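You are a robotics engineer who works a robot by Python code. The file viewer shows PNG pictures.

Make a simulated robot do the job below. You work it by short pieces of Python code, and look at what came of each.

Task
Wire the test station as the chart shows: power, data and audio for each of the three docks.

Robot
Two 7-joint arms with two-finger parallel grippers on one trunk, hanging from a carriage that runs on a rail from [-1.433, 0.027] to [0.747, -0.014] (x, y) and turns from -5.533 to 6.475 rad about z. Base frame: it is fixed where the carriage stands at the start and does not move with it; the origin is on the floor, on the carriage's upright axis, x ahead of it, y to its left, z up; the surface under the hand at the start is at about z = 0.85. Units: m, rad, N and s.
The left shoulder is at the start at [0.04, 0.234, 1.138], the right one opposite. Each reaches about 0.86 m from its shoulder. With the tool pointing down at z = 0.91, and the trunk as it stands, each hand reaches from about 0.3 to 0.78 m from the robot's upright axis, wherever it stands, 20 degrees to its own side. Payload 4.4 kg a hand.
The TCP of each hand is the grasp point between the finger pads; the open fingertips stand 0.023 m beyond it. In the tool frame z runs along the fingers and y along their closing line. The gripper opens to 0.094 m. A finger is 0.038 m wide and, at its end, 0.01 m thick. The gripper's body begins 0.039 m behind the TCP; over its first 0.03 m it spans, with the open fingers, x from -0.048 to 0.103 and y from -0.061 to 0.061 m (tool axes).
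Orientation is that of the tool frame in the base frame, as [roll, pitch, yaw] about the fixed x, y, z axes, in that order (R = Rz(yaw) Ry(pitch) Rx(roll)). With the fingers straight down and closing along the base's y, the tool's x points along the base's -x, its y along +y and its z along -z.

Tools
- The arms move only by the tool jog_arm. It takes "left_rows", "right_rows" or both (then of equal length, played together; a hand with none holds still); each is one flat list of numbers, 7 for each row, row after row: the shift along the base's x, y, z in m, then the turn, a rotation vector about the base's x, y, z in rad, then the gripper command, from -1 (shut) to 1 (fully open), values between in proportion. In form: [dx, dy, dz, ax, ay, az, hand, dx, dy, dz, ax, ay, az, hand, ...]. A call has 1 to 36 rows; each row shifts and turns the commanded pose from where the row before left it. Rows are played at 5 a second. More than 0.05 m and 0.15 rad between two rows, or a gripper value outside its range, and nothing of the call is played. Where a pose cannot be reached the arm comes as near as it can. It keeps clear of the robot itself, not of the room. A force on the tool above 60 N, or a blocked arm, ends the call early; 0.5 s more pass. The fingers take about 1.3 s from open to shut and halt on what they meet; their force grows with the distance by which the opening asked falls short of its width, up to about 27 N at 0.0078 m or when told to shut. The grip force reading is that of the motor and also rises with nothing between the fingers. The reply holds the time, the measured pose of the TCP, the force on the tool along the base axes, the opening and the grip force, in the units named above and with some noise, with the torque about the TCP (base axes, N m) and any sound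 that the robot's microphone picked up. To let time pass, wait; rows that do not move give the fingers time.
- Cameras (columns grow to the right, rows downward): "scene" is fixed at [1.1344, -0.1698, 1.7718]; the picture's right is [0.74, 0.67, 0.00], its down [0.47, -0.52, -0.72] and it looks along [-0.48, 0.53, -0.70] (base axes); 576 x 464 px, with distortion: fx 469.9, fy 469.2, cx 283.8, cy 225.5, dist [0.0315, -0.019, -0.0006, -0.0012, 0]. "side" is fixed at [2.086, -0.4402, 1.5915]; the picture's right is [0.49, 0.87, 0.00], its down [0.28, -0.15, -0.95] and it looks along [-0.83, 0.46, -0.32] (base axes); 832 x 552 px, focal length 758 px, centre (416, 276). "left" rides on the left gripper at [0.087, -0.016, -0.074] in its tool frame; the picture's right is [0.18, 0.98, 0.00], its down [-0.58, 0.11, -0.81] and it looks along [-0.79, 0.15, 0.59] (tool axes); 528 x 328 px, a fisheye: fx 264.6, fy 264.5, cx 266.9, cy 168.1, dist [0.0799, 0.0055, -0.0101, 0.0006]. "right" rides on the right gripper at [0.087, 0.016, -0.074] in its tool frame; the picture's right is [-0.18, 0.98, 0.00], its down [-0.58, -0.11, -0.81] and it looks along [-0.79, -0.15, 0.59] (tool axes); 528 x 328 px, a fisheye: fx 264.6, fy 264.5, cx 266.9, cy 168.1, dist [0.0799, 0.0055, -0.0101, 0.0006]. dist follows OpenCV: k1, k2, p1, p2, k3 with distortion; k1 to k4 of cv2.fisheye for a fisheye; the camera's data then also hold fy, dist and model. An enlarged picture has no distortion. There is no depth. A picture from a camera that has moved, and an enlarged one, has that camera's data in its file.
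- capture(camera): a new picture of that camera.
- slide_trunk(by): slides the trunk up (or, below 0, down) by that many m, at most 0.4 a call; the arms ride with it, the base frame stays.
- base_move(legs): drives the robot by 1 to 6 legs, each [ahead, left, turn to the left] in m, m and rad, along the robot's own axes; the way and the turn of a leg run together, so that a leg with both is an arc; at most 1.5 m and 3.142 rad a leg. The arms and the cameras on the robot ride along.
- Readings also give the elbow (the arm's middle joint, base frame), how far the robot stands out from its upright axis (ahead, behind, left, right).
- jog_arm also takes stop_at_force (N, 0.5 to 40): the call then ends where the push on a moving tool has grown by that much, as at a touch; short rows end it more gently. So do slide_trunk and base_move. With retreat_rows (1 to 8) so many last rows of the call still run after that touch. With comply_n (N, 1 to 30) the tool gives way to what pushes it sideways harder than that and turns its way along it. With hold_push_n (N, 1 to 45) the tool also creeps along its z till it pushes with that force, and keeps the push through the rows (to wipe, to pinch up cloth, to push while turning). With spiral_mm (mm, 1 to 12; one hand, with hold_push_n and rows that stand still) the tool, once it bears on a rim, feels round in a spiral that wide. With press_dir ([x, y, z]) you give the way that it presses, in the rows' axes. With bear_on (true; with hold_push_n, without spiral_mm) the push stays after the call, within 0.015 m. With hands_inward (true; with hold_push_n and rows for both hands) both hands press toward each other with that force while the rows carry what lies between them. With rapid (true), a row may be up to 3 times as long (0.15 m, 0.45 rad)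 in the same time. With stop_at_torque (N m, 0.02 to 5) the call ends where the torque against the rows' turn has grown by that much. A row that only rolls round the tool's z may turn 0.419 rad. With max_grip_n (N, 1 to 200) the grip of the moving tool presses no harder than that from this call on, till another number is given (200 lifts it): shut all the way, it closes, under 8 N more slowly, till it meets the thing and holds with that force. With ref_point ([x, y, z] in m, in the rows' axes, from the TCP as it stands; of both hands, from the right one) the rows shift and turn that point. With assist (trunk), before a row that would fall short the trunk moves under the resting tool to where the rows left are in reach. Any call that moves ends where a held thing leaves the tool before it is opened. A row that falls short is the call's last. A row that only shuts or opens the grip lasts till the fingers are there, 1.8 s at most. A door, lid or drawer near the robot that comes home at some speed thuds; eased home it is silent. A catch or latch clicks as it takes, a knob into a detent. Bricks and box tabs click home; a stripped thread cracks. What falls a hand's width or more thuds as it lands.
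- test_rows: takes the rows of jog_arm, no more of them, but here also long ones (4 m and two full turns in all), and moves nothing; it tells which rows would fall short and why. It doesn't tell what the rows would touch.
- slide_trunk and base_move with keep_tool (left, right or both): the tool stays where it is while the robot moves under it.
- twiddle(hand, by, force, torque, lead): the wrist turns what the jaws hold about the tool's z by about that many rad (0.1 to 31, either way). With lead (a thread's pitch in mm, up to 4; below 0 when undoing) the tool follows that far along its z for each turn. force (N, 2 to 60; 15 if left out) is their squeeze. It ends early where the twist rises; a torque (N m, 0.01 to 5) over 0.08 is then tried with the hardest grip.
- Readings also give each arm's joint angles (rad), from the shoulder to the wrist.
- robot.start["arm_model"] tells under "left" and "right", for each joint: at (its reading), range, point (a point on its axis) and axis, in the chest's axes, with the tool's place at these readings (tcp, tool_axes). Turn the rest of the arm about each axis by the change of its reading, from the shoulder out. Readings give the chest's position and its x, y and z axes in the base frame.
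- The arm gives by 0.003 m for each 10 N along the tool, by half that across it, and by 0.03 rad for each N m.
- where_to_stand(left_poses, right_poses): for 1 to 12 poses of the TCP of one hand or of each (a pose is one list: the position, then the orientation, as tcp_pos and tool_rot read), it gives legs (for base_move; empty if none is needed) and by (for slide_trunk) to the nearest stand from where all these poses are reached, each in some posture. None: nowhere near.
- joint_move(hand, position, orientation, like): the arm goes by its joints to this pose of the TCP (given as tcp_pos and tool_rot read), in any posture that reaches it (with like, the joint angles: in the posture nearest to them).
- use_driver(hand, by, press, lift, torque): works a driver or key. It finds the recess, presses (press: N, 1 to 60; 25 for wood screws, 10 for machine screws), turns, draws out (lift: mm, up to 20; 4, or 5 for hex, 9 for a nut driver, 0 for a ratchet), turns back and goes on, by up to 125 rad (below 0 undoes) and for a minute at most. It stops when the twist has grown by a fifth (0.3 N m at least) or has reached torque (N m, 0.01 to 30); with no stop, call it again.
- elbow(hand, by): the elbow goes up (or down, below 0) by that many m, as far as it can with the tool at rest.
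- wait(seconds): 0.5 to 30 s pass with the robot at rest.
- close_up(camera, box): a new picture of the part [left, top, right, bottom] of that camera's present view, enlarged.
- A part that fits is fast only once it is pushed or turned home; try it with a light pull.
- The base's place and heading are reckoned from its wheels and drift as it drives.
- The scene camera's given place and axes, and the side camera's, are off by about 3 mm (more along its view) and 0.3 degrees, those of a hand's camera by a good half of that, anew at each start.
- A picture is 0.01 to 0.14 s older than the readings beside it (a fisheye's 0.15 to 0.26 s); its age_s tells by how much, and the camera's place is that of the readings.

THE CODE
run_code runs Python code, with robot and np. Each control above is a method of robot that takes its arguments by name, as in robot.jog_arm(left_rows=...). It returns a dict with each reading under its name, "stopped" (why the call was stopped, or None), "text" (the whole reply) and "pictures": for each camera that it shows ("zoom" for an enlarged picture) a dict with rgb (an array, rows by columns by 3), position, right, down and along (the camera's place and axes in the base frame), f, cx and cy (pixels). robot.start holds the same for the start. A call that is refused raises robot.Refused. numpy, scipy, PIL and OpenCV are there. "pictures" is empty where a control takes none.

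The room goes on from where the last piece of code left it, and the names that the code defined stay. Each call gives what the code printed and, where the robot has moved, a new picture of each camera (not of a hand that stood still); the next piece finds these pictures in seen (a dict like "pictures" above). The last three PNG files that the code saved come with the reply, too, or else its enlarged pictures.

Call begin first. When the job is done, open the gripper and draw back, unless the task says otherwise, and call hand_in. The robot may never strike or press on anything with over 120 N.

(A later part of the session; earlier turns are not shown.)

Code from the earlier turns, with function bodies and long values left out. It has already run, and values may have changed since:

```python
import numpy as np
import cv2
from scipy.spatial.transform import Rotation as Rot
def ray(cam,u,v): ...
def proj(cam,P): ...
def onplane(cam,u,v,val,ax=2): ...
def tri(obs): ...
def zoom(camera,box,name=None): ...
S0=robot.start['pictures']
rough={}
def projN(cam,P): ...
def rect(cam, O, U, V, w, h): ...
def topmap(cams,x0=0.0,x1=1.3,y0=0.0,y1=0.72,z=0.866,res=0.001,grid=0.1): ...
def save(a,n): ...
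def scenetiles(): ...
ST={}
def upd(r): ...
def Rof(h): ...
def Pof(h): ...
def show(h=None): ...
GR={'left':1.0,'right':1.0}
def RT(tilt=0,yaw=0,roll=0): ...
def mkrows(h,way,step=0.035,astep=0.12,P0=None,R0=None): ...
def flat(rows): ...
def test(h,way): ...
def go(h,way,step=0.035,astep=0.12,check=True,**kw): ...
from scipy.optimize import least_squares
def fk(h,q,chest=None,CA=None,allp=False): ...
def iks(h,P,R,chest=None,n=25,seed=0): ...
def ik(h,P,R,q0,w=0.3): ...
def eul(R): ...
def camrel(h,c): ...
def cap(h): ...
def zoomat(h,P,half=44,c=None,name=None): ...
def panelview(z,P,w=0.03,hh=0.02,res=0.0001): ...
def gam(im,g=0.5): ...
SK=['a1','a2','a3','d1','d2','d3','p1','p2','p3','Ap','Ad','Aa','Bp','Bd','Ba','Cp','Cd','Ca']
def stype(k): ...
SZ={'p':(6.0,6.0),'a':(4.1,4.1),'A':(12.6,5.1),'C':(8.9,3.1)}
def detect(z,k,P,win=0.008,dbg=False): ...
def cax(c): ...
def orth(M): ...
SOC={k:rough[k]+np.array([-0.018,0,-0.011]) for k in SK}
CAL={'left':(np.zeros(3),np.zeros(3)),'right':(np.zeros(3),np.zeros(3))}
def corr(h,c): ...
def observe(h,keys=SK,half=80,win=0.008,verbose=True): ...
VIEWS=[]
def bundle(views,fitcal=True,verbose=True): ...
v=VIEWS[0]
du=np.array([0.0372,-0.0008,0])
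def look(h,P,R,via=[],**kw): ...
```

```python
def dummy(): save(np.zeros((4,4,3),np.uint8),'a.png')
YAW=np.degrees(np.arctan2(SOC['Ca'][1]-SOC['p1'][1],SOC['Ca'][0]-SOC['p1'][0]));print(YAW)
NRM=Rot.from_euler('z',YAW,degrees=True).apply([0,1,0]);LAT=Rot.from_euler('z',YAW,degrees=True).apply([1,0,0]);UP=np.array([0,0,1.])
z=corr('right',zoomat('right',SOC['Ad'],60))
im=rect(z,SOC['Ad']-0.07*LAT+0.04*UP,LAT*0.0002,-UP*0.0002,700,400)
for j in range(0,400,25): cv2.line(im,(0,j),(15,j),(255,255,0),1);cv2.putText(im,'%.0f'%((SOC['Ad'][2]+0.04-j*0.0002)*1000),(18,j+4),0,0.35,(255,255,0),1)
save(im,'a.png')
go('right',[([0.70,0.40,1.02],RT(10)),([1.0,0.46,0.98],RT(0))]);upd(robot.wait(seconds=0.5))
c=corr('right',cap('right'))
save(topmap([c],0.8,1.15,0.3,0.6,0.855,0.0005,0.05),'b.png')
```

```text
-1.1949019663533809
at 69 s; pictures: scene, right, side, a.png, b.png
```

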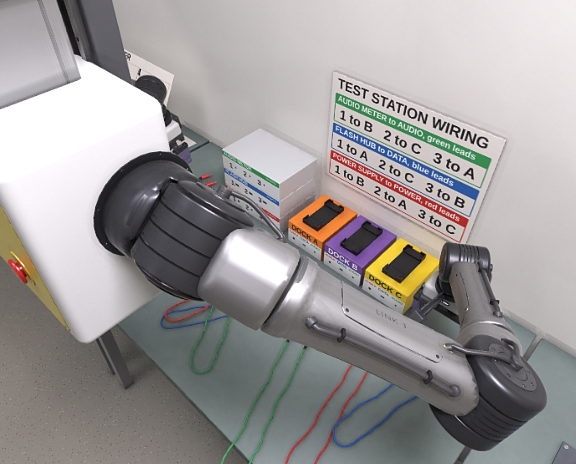

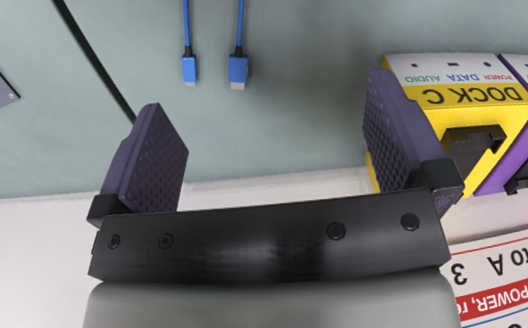

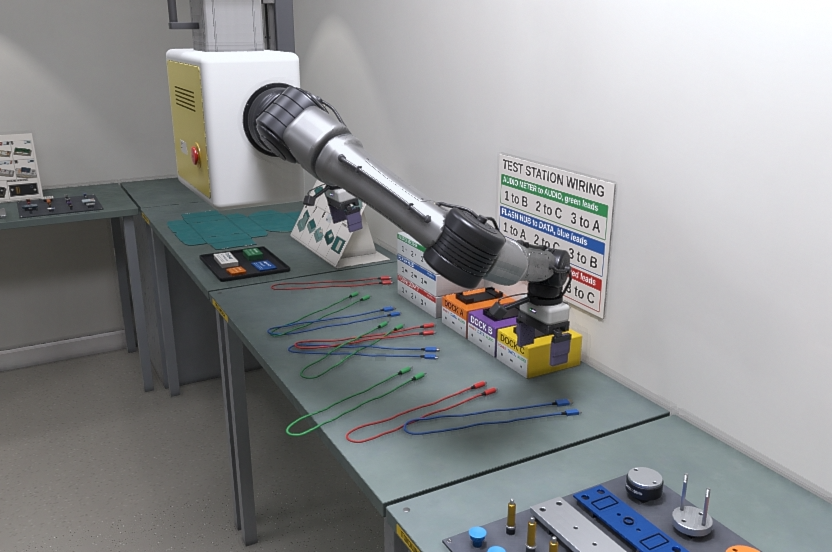

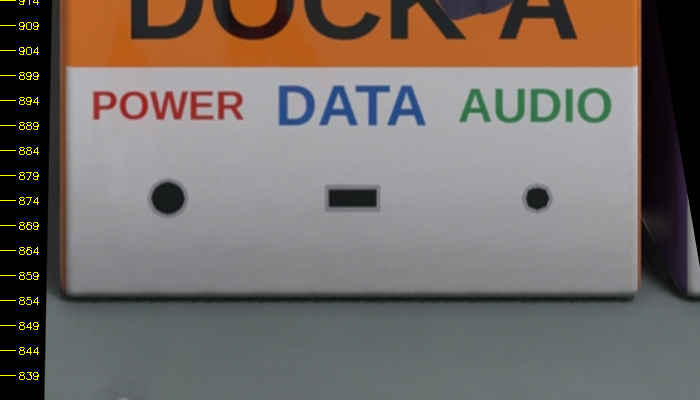

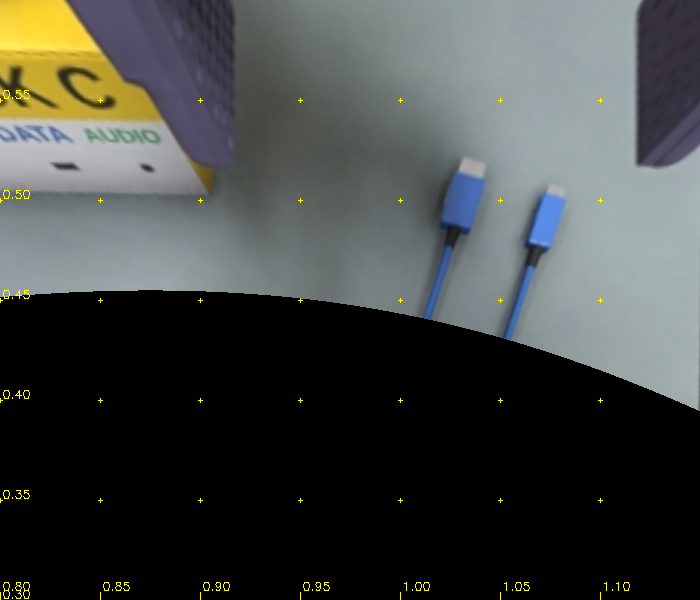

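```python
FL=Rot.from_euler('z',180,degrees=True).as_matrix()
def RU(t=0,yaw=0,roll=0): return RT(t,yaw,roll)@FL
z=zoomat('right',[1.05,0.49,0.858],50,name='a.png')
go('right',[([1.03,0.46,0.98],RT(0,90)),([1.04,0.46,0.98],RU(0)),([1.04,0.49,0.93],RU(0))]);upd(robot.wait(seconds=0.5));show('right')
z=zoomat('right',[1.05,0.49,0.858],60,name='b.png')
z=zoomat('right',[1.035,0.505,0.858],44);save(gam(z['rgb'],0.6),'c.png')
```

```text
right [1.0393 0.4891 0.9298] [3.14  0.    1.573] F [-0.3, -0.3, 1.0] w 0.0942 g 0.1 q [0.878, 0.925, -1.438, 1.265, 1.279, -1.045, -2.758] el [1.1146, 0.2213, 1.2622]
t 75.6 stopped None
at 76 s; pictures: scene, right, side, a.png, b.png, c.png
```

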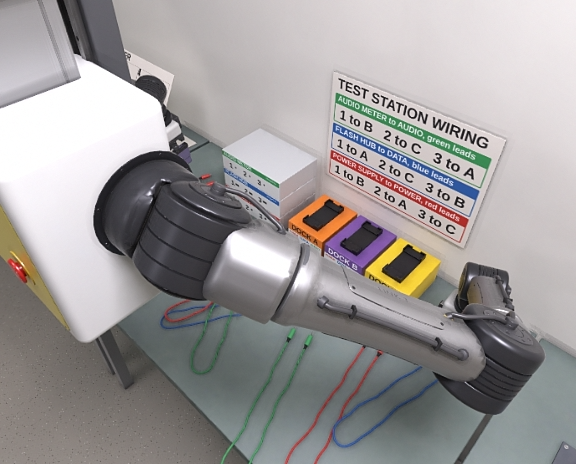

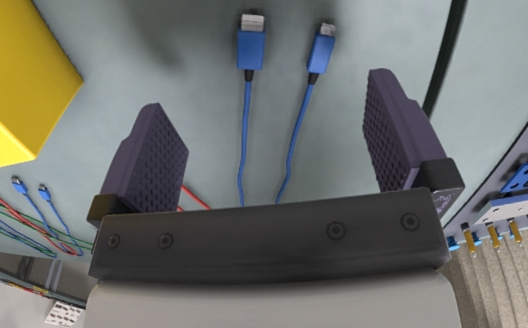

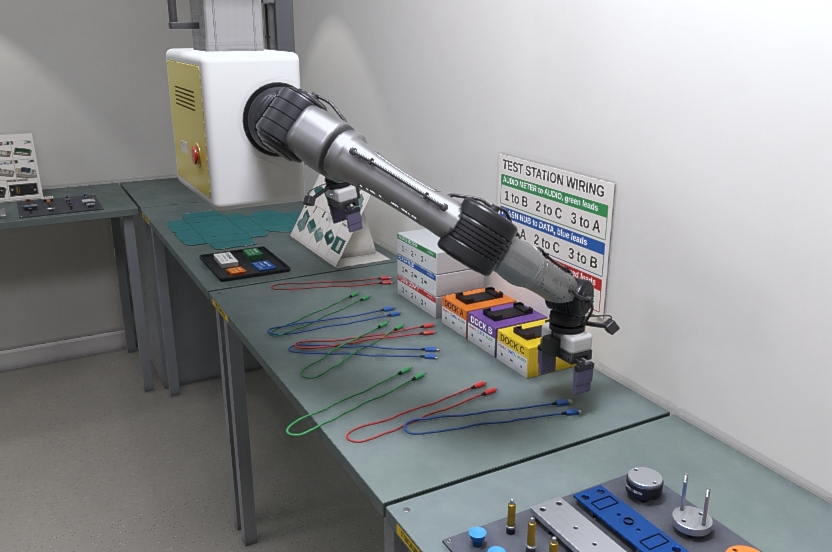

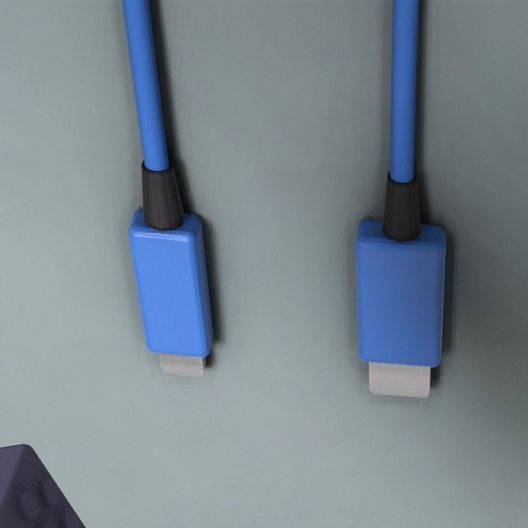

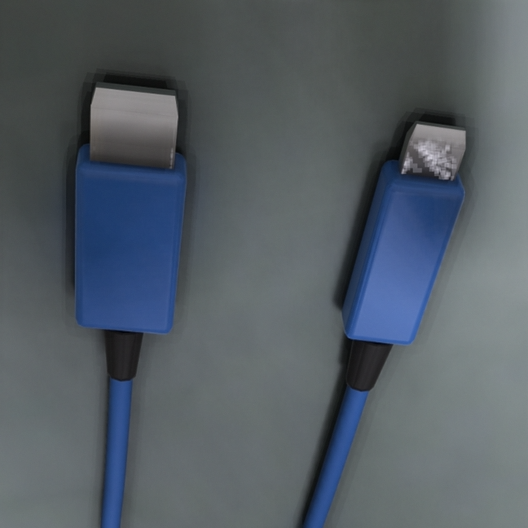

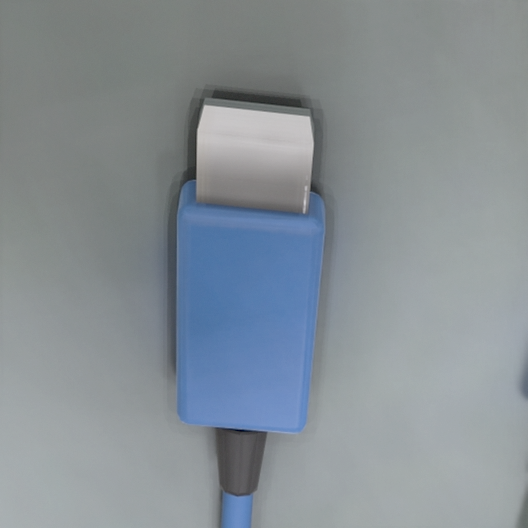

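```python
ZT=0.8535
zA=corr('right',zoomat('right',[1.05,0.49,0.858],60))
u,v=proj(S0['side'],Pof('right')+[0.01,-0.01,0.06]); zoom('side',[u-70,v-50,u+70,v+50],'c.png')
way=[([1.04,0.48,0.98],RU(20)),([1.04,0.47,0.94],RU(60))]
print(test('right',way)); go('right',way);upd(robot.wait(seconds=0.5));show('right')
zB=corr('right',zoomat('right',[1.05,0.49,0.858],60))
save(np.hstack([topmap([z],1.01,1.10,0.45,0.53,0.8615,0.00015,0.01) for z in(zA,zB)]),'a.png')
u,v=proj(S0['side'],Pof('right')+[0.01,-0.07,0.03]); zoom('side',[u-80,v-55,u+80,v+55],'b.png');
```

```text
every row is in reach
right [1.041  0.4719 0.9392] [-3.137 -1.047  1.566] F [0.2, 0.1, -0.9] w 0.0942 g 0.1 q [0.108, 0.983, -0.75, 1.56, -0.55, -0.374, -1.482] el [1.1327, 0.0727, 1.198]
t 78.3 stopped None
at 78 s; pictures: scene, right, side, c.png, a.png, b.png
```

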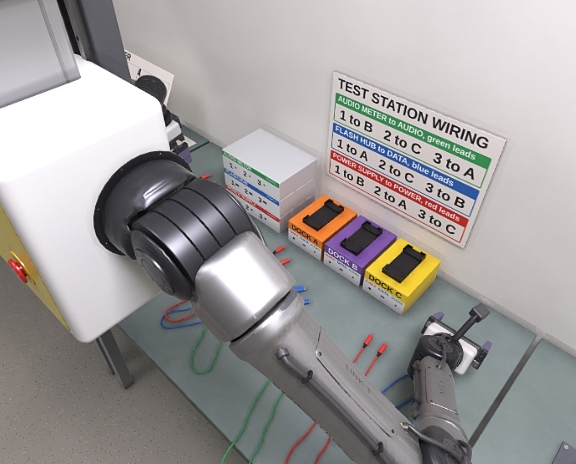

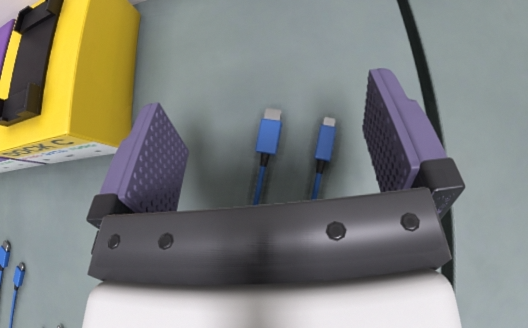

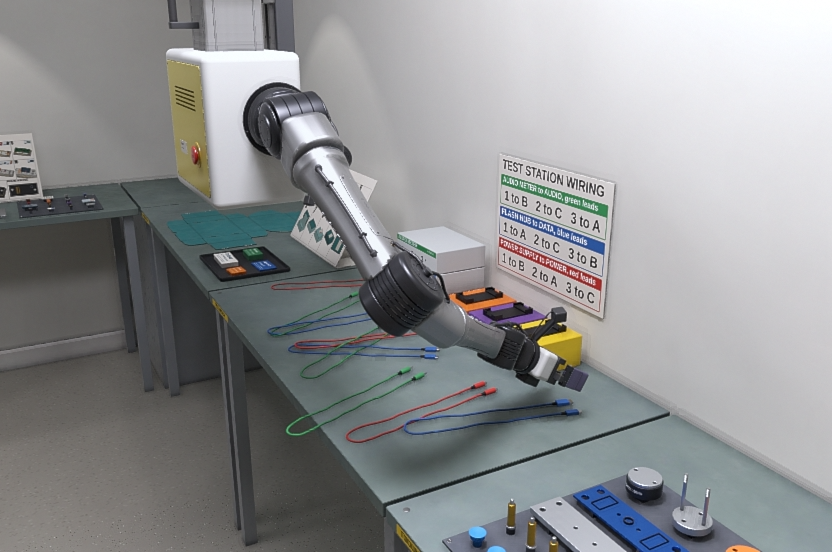

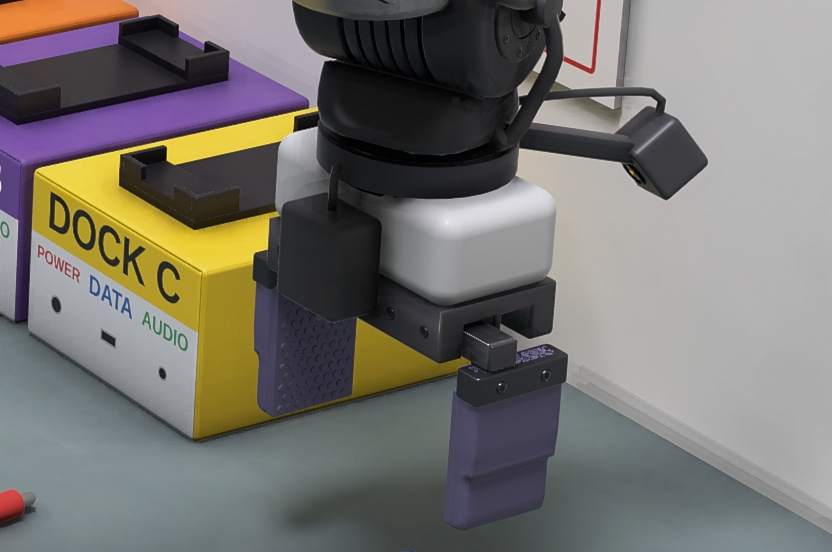

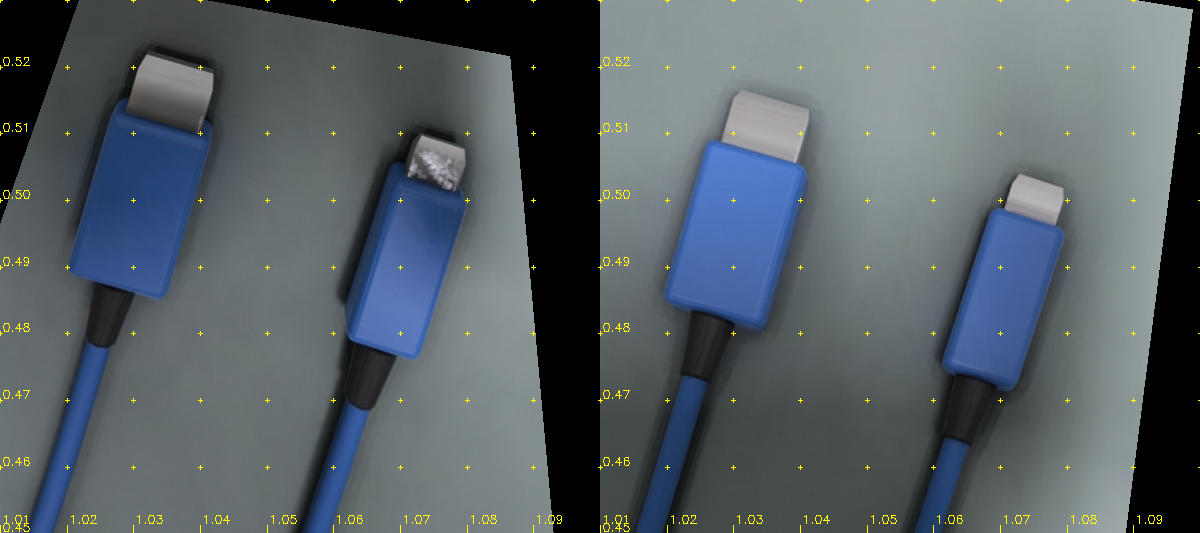

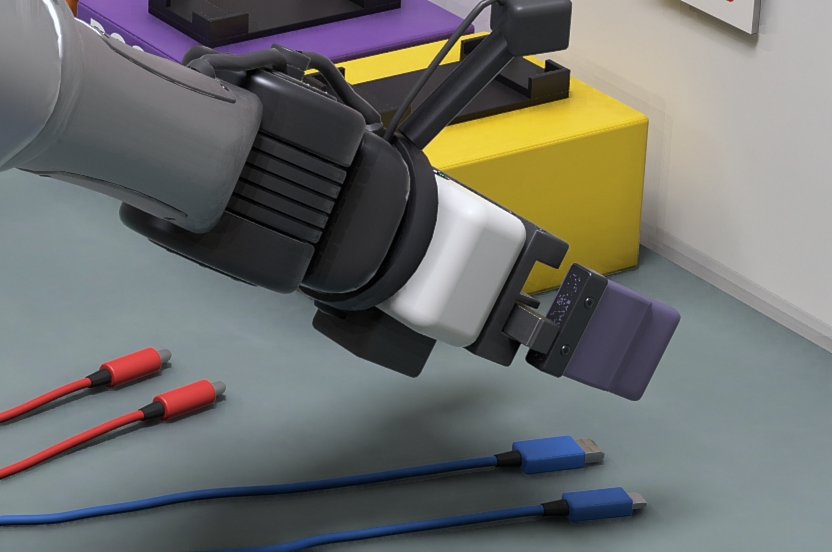

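```python
look('right',[0.86,0.43,0.93],RU(60),via=[([1.02,0.42,0.95],RU(60))])
look('right',[0.74,0.44,0.92],RU(60,15))
look('right',[0.68,0.42,0.92],RU(65,-20))
look('right',[0.55,0.42,0.96],RU(70,10))
go('right',[([0.75,0.40,0.98],RU(60)),([1.0,0.40,1.0],RU(60))])
w=[([0.28,0.36,1.03],RT(0)),([0.28,0.36,1.03],RT(0,-90)),([0.28,0.34,1.03],RU(0)),([0.28,0.36,0.99],RU(40)),([0.30,0.42,0.96],RU(60))]
print(test('left',w)); go('left',w); show(); dummy()
```

```text
right ['Ad', 'Aa', 'Bp', 'Bd', 'Ba', 'Cp', 'Cd', 'Ca']
right ['p3', 'Ap', 'Ad', 'Aa', 'Bp', 'Bd', 'Ba', 'Cp', 'Cd', 'Ca']
right ['p3', 'Ap', 'Ad', 'Aa', 'Bp', 'Bd', 'Ba']
right ['a1', 'd1', 'd2', 'p1', 'd3', 'p2', 'p3', 'Ap', 'Ad', 'Bp', 'Bd']
every row is in reach
left [0.3009 0.4218 0.9568] [ 3.137 -1.048  1.575] F [0.0, -0.2, -1.2] w 0.094 g 0.0 q [0.489, 1.004, -1.447, 1.901, -0.571, -0.948, -1.279] el [0.0656, 0.1414, 1.2177]
right [0.998  0.3986 0.9987] [-3.142 -1.048  1.574] F [-0.1, 1.1, -0.4] w 0.0942 g 0.0 q [-0.098, 1.145, -0.693, 1.963, -0.518, -0.628, -1.485] el [1.1665, 0.0317, 1.2454]
t 98.7 stopped None
at 99 s; pictures: scene, right, left, side
```

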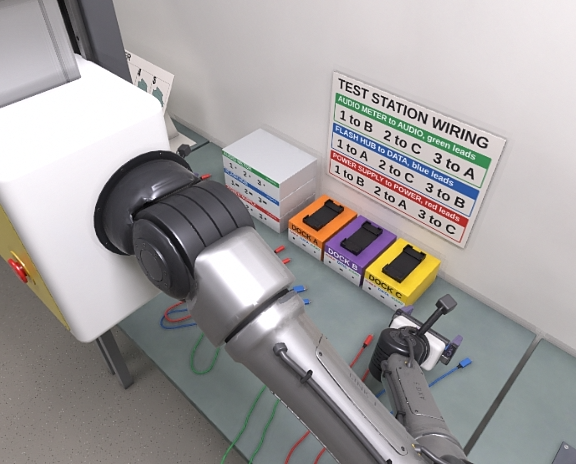

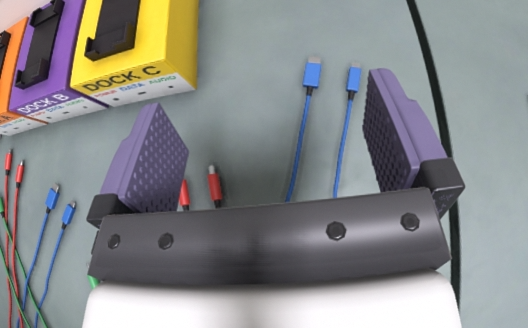

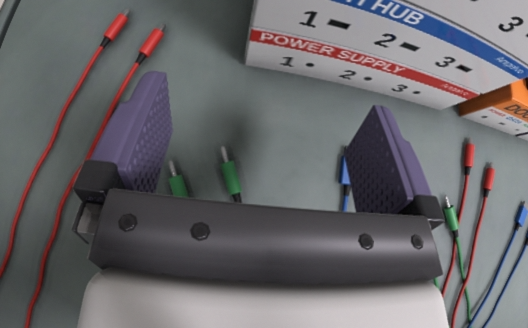

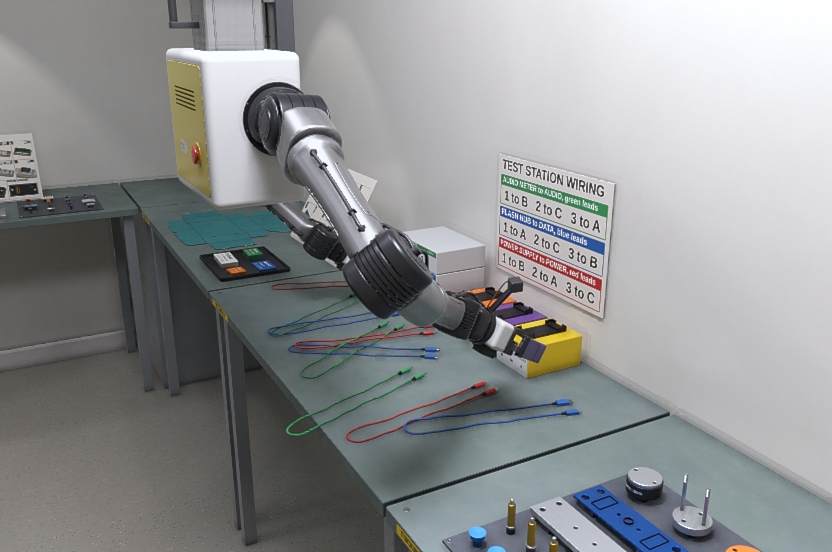

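```python
look('left',[0.39,0.44,0.92],RU(60,0))
look('left',[0.45,0.43,0.94],RU(70,-20))
look('left',[0.56,0.43,0.92],RU(60,15))
look('left',[0.66,0.44,0.92],RU(60,0))
e=bundle(VIEWS); print(np.round(e*1000,1)); dummy()
```

```text
left ['p1', 'p2', 'd3', 'p3', 'Ap', 'Ad', 'Aa']
left ['d1', 'd2', 'p1', 'd3', 'p3', 'Ap', 'Ad', 'Aa', 'Bp', 'Bd', 'Ba']
left ['Ap', 'Ad', 'Aa', 'Bp', 'Bd', 'Ba']
left ['Ap', 'Ad', 'Aa', 'Bp', 'Bd', 'Ba', 'Cp', 'Cd', 'Ca']
rms mrad 0.13265658226850308 max 0.5278632109574704 pose err rms [0.3101 0.5489 0.5682 0.6471 0.5552 0.456 ]
a1 [0.3426 0.5125 0.996 ] 3
a2 [0.3975 0.5115 0.996 ] 3
a3 [0.4524 0.5105 0.996 ] 3
d1 [0.3427 0.5125 0.9357] 7
d2 [0.3976 0.5114 0.9357] 8
d3 [0.4524 0.5104 0.9357] 9
p1 [0.3427 0.5125 0.8754] 9
p2 [0.3975 0.5114 0.8754] 9
p3 [0.4524 0.5104 0.8754] 14
Ap [0.56   0.5084 0.8725] 16
Ad [0.5969 0.5077 0.8726] 16
Aa [0.6337 0.507  0.8725] 17
Bp [0.6845 0.5061 0.8726] 14
Bd [0.7213 0.5053 0.8726] 15
Ba [0.7581 0.5046 0.8727] 12
Cp [0.8089 0.5037 0.8727] 8
Cd [0.8457 0.5031 0.8726] 8
Ca [0.8825 0.5024 0.8726] 8
{'left': (array([ 0.0002,  0.0012, -0.0015]), array([-0.0001, -0.0012,  0.0012])), 'right': (array([-0.0028,  0.0013, -0.0006]), array([ 0.0006, -0.0003,  0.0029]))}
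[[ 0.  -0.  -0.1  0.3 -0.6  0.2]
 [ 0.7 -0.8  0.2  0.1  0.7  0.7]
 [ 0.   0.6 -0.8 -0.4  1.  -0.1]
 [-0.2 -1.5  1.  -0.4  0.  -0.4]
 [-0.2  0.1  0.6 -1.3 -0.3 -0.3]
 [ 0.2 -0.2 -0.2  0.1  0.3  0.1]
 [-0.7 -0.5  0.5 -0.  -0.3 -0.8]
 [ 0.1  1.  -0.4  0.4 -0.8  0.7]
 [ 0.2  0.3 -0.6  0.3  0.3  0.3]
 [-0.  -0.1  0.5  0.1 -0.5  0.3]
 [ 0.2 -0.7  0.3  0.2  0.1 -0.1]
 [-0.3  0.4  1.   0.   0.2 -0.6]
 [ 0.1  0.2  0.7 -0.7  0.3 -0.1]
 [-0.4  0.5  0.3  0.6 -0.6 -0.9]
 [-0.2 -0.2  0.3  0.9 -0.  -0.5]
 [ 0.3  0.5 -0.8  1.2  0.8  0.5]
 [-0.1 -0.1 -0.8  0.1 -0.7 -0.1]
 [ 0.5  0.1 -0.2  0.2  0.9  0.3]
 [ 0.2  0.5 -0.5 -0.7  0.1  0.5]
 [-0.2 -0.2 -0.2 -1.4 -0.8  0.2]]
at 106 s; pictures: scene, left, side
```

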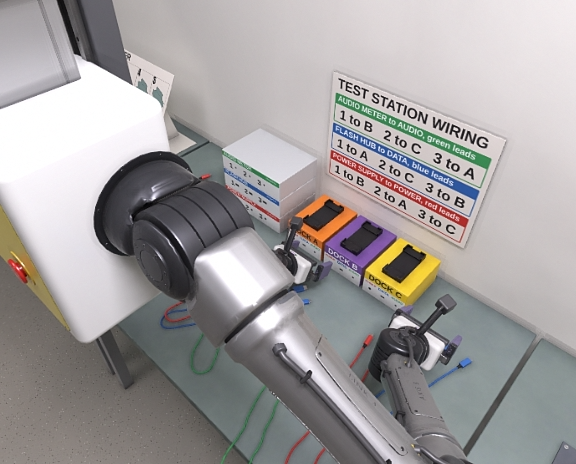

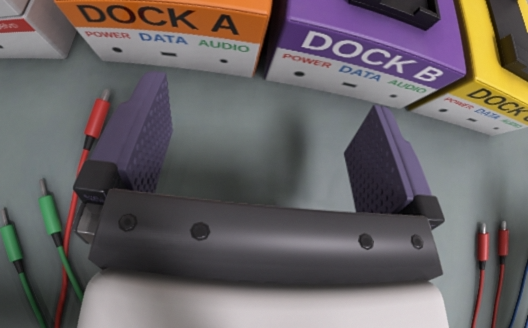

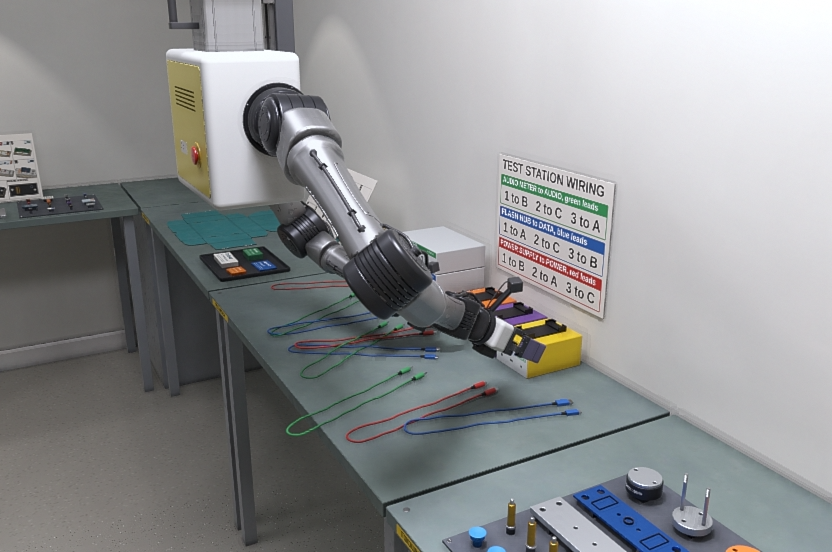

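```python
TC={}
def posefrom(v,ee):
    rv,t=CAL[v['h']];A=Rot.from_rotvec(ee[:3]).as_matrix()@v['A'];pos=v['pos']+ee[3:]+A@t;return pos,A@Rot.from_rotvec(rv).as_matrix()
for h in('left','right'):
    ts=[];Rs=[];tf=[]
    for v,ee in zip(VIEWS,e):
        if v['h']!=h: continue
        pos,A=posefrom(v,ee);ts.append(v['R'].T@(pos-v['tcp']));Rs.append(v['R'].T@A);tf.append(v['fk'][1].T@(pos-v['fk'][0]))
    Rm=Rot.from_matrix(np.array(Rs)).mean();TC[h]=(np.mean(ts,0),Rm.as_matrix())
    print(h,np.mean(ts,0),np.std(ts,0),np.mean(tf,0),np.std(tf,0),(Rot.from_matrix(np.array(Rs))*Rm.inv()).as_rotvec().std(0));print(Rm.as_matrix().T)
YAW=np.degrees(np.arctan2(SOC['Ca'][1]-SOC['p1'][1],SOC['Ca'][0]-SOC['p1'][0]));print(YAW)
NRM=Rot.from_euler('z',YAW,degrees=True).apply([0,1,0]);LAT=Rot.from_euler('z',YAW,degrees=True).apply([1,0,0])
def toolfromcam(h,pos,A):
    R=A@TC[h][1].T;return pos-R@TC[h][0],R
def locate(h,keys=SK,win=0.004,verbose=True):
    v=observe(h,keys,win=win,verbose=False)
    def f(ee):
        pos,A=posefrom(v,ee);r=[ee[:3]/0.0009,ee[3:]/0.0012]
        for k,d in v['obs'].items():
            q=A.T@(SOC[k]-pos);r.append((q/np.linalg.norm(q)-d)/0.0004)
        return np.concatenate(r)
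    s=least_squares(f,np.zeros(6),x_scale=1e-3,loss='soft_l1',f_scale=2.0);pos,A=posefrom(v,s.x);P,R=toolfromcam(h,pos,A)
    if verbose: print('loc',h,list(v['obs']),'res %.2f'%(np.abs(s.fun[6:]).max()*0.4 if len(s.fun)>6 else -1),'e',np.round(s.x*1000,1))
    return dict(pos=pos,A=A,P=P,R=R,n=len(v['obs']),v=v)
def setpose(z,L):
    d=dict(z);d['position']=L['pos'];d['right'],d['down'],d['along']=L['A'].T;return d
def rel(h,d,rv=(0,0,0),n=1,hold=1,**kw):
    rows=[list(np.array(d,float)/n)+list(np.array(rv,float)/n)+[GR[h]]]*n+[[0]*6+[GR[h]]]*hold
    r=upd(robot.jog_arm(**{h+'_rows':flat(rows)},**kw))
    if r['stopped']: print('STOP',r['stopped'])
    return r
ks=['Ap','Ad','Aa','Bp','Bd','Ba']
L0=locate('left',ks)
for d in([0.002,0,0],[0.0005,0,0],[-0.0005,0,0],[0,0,-0.002],[0,0,0.0007],[0,0.01,0],[0,0,0]):
    rel('left',d,hold=2);L1=locate('left',ks,verbose=False);print(np.array(d)*1000,np.round((L1['P']-L0['P'])*1000,2),np.round(Rot.from_matrix(L1['R']@L0['R'].T).as_rotvec()*1000,1),np.round((Pof('left')-L1['P'])*1000,1));L0=L1
dummy()
```

```text
left [ 0.0863 -0.0165 -0.0726] [0.0006 0.0007 0.0009] [ 0.0861 -0.0166 -0.073 ] [0.0009 0.0009 0.0006] [0.0011 0.0014 0.0009]
[[ 0.1854  0.9827  0.0008]
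 [-0.5814  0.1104 -0.8061]
 [-0.7922  0.149   0.5918]]
right [ 0.0842  0.0161 -0.0716] [0.0005 0.0009 0.0006] [ 0.084   0.0163 -0.0712] [0.0005 0.0011 0.001 ] [0.0009 0.0007 0.0006]
[[-0.1826  0.9832  0.0001]
 [-0.5791 -0.1075 -0.8081]
 [-0.7945 -0.1476  0.589 ]]
-1.0752668588443315
loc left ['Ap', 'Ad', 'Aa', 'Bp', 'Bd', 'Ba'] res 0.12 e [-0.1  0.  -0.1 -1.4 -0.8  0.2]
[2. 0. 0.] [ 2.23 -0.75  0.12] [ 0.6 -0.7 -0. ] [-0.4  1.5  0.4]
[0.5 0.  0. ] [ 0.66  0.42 -0.12] [-0.1 -0.4 -0.4] [ 1.1  1.1 -0.1]
[-0.5  0.   0. ] [-0.95 -0.57  0.06] [-0.2  0.9  0.8] [ 1.9 -0.   0.9]
[ 0.  0. -2.] [ 0.03  0.07 -1.12] [-1.4 -1.4 -0.9] [ 0.6  0.4 -1.2]
[0.  0.  0.7] [ 0.01  0.06 -0.24] [-0.1 -0.1  0.1] [ 0.7  0.4 -1. ]
[ 0. 10.  0.] [-1.59 11.16  1.45] [1.5 1.  0.1] [-0.5 -0.3 -0.1]
[0 0 0] [ 0.38 -0.97 -0.42] [-0.2 -0.3  0.1] [-1.   0.7  0.3]
at 111 s; pictures: scene, left, side
```

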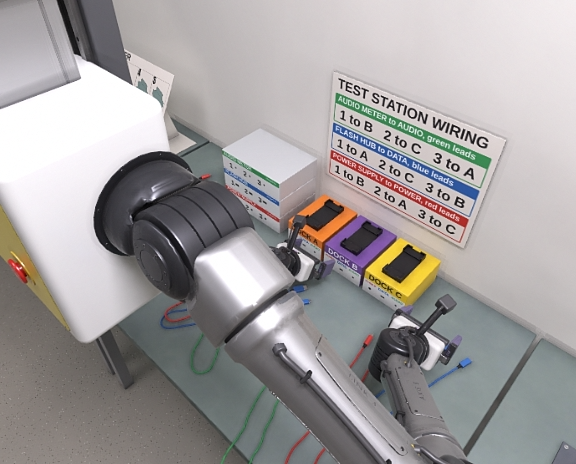

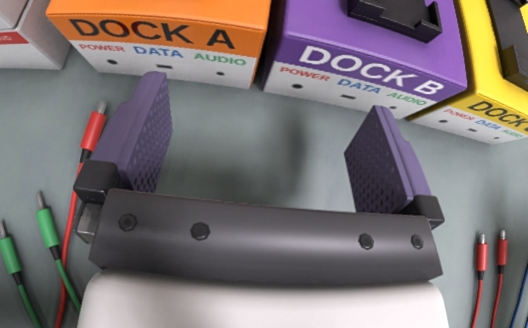

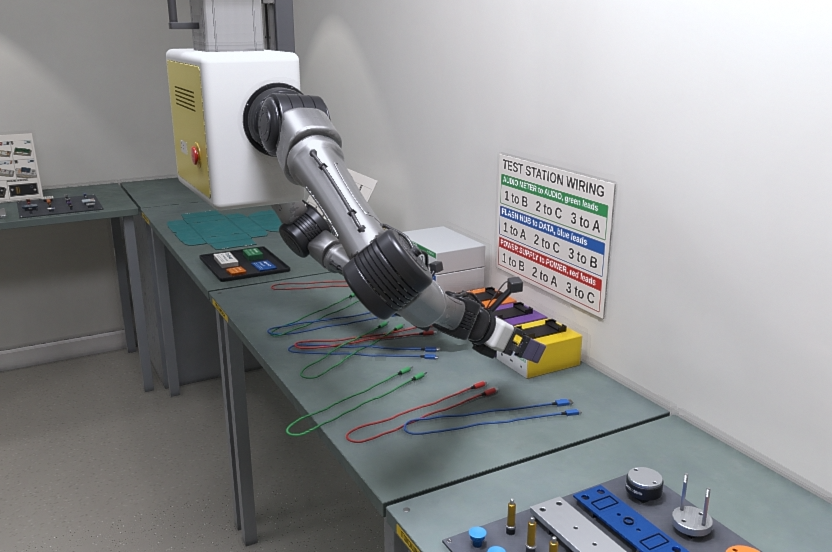

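```python
ks=['Aa','Bp','Bd','Ap','Ad']
def pr(tag):
    L=locate('left',ks,verbose=False);print(tag,np.round((L['P']-[0.66,0.45,0.92])*1000,2),np.round(Rot.from_matrix(L['R']@RU(60).T).as_rotvec()*1000,1),ST['time_s'],ST['left_joint angles'])
pr('0');pr('0')
upd(robot.wait(seconds=0.5));pr('w');upd(robot.wait(seconds=1.5));pr('w')
for i in range(3):
    rel('left',[0,0,0],hold=1);pr('zero')
rel('left',[0,-0.01,0],n=5,hold=0);pr('back');upd(robot.wait(seconds=1.));pr('w')
for i in range(4):
    rel('left',[0,0.0025,0],n=3,hold=2);pr('fwd')
dummy()
```

```text
0 [ 2.17  0.59 -0.6 ] [3.7 3.6 1.4] 110.6 [0.506, 0.089, -1.442, 1.358, -0.56, -1.257, -1.522]
0 [ 2.17  0.59 -0.61] [3.7 3.6 1.4] 110.6 [0.506, 0.089, -1.442, 1.358, -0.56, -1.257, -1.522]
w [ 2.1   0.6  -0.66] [3.7 3.8 1.5] 111.1 [0.506, 0.089, -1.442, 1.358, -0.56, -1.257, -1.522]
w [ 2.16  0.62 -0.61] [3.8 3.7 1.4] 112.6 [0.506, 0.089, -1.442, 1.358, -0.56, -1.257, -1.522]
zero [ 2.16  0.63 -0.62] [3.8 3.8 1.5] 113.1 [0.506, 0.089, -1.442, 1.358, -0.56, -1.257, -1.522]
zero [ 2.15  0.63 -0.63] [3.8 3.8 1.5] 113.6 [0.506, 0.089, -1.442, 1.358, -0.56, -1.257, -1.522]
zero [ 2.15  0.63 -0.62] [3.8 3.7 1.4] 114.1 [0.506, 0.089, -1.442, 1.358, -0.56, -1.257, -1.522]
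back [ 2.37 -9.1  -1.79] [3.7 3.4 1.3] 115.5 [0.492, 0.094, -1.449, 1.379, -0.572, -1.274, -1.52]
w [ 2.68 -9.47 -1.42] [3.7 3.4 1.6] 116.5 [0.492, 0.093, -1.449, 1.379, -0.572, -1.274, -1.52]
fwd [ 2.51 -7.49 -0.81] [4.7 2.1 1.1] 117.6 [0.496, 0.093, -1.447, 1.375, -0.569, -1.269, -1.522]
fwd [ 1.47 -4.63 -0.99] [4.3 2.8 1. ] 118.7 [0.499, 0.093, -1.445, 1.372, -0.567, -1.265, -1.522]
fwd [ 2.33 -2.22 -1.08] [3.8 3.  1.4] 119.8 [0.501, 0.089, -1.443, 1.363, -0.564, -1.26, -1.522]
fwd [ 2.94 -0.47 -1.21] [4.5 4.2 2. ] 120.9 [0.504, 0.087, -1.442, 1.358, -0.562, -1.257, -1.522]
at 121 s; pictures: scene, side
```

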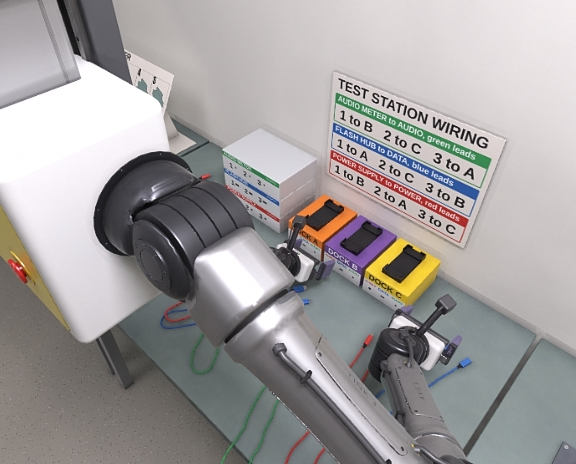

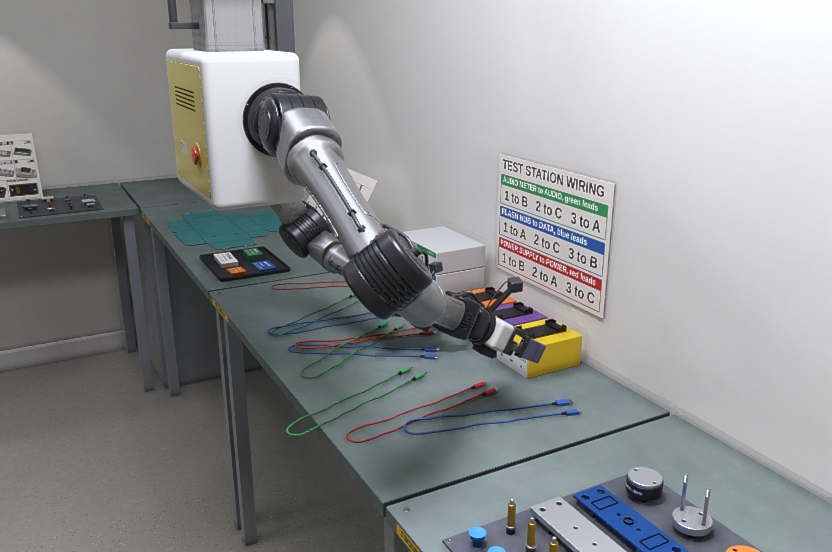

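```python
def gray(z): return cv2.cvtColor(np.ascontiguousarray(z['rgb']),cv2.COLOR_RGB2GRAY).astype(np.float32)
ref=None
for i in range(6):
    d=0.001*(1 if i%2 else -1)
    rel('left',[0,d,0],hold=2)
    if i>=3: upd(robot.wait(seconds=1.0))
    a=gray(zoom('left',[150,190,238,278]))
    if ref is None: ref=a
    s=cv2.phaseCorrelate(ref,a,cv2.createHanningWindow(a.shape[::-1],cv2.CV_32F))
    L=locate('left',ks,verbose=False);v=L['v']
    print(np.round(s[0],2),'loc',np.round((L['P']-[0.66,0.45,0.92])*1000,2),'camread',np.round((v['pos']-[0.645,0.43,1.03])*1000,1),'camloc',np.round((L['pos']-[0.645,0.43,1.03])*1000,1),'tcp',np.round((Pof('left')-[0.66,0.45,0.92])*1000,1),'fk',np.round((v['fk'][0]-[0.66,0.45,0.92])*1000,1))
dummy()
```

```text
[-0. -0.] loc [ 2.68 -0.38 -1.02] camread [ 3.6 -2.1  0.6] camloc [ 1.5 -0.4 -0. ] tcp [ 3.  -1.3 -0.3] fk [ 3.4 -0.7 -1.9]
[0.01 0.02] loc [ 2.77 -0.44 -1.04] camread [ 3.  -2.5  0.2] camloc [ 1.6 -0.4 -0. ] tcp [ 4.3 -0.2 -0.1] fk [ 2.9 -0.2 -2. ]
[-0.01  0.01] loc [ 2.56 -0.24 -0.98] camread [ 2.9 -2.4  0.2] camloc [ 1.4 -0.2  0. ] tcp [ 4.2 -0.2 -0.1] fk [ 2.9 -0.2 -2. ]
[-0.01  0.01] loc [ 2.63 -0.29 -0.97] camread [ 3.  -2.5  0.2] camloc [ 1.4 -0.2  0.1] tcp [ 4.3 -0.2 -0.1] fk [ 2.9 -0.2 -2. ]
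[0.01 0.  ] loc [ 3.4  -1.06 -1.01] camread [ 4.7 -1.7  1.3] camloc [ 2.3 -1.1  0. ] tcp [ 3.1  0.5 -1.1] fk [ 3.4 -0.7 -1.9]
[0.02 0.01] loc [ 2.77 -0.4  -1.15] camread [ 2.6 -3.   0.3] camloc [ 1.7 -0.6 -0.2] tcp [ 3.  -1.2 -0.9] fk [ 2.9 -0.2 -2. ]
at 128 s; pictures: scene, side
```

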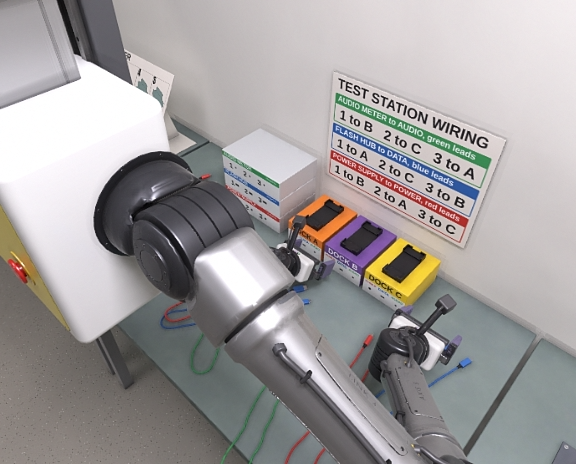

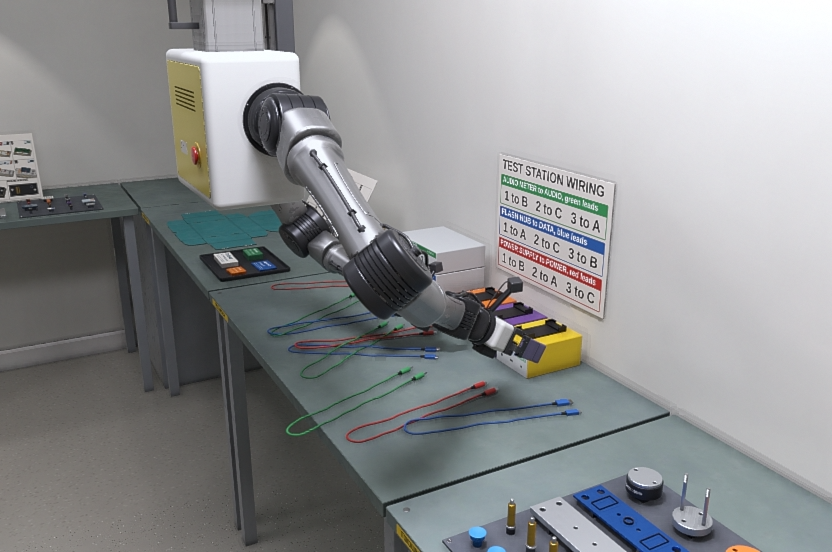

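```python
def shot(h,P,half=44,loc=None):
    z=zoomat(h,P,half)
    return None if z is None else (setpose(z,loc) if loc else corr(h,z))
go('left',[([0.55,0.42,0.96],RU(60)),([0.22,0.43,0.96],RU(60)),([0.19,0.50,0.92],RU(60,-10))]);upd(robot.wait(seconds=0.5))
Pp=[0.19,0.535,0.857]
V1=shot('left',Pp,55)
go('left',[([0.17,0.50,0.95],RU(15,-10))]);upd(robot.wait(seconds=0.5))
V2=shot('left',Pp,55)
save(np.hstack([V1['rgb'],V2['rgb']]),'a.png')
save(np.hstack([topmap([z],0.14,0.23,0.49,0.58,0.857,0.00015,0.01) for z in(V1,V2)]),'b.png')
```

```text
at 135 s; pictures: scene, left, side, a.png, b.png
```

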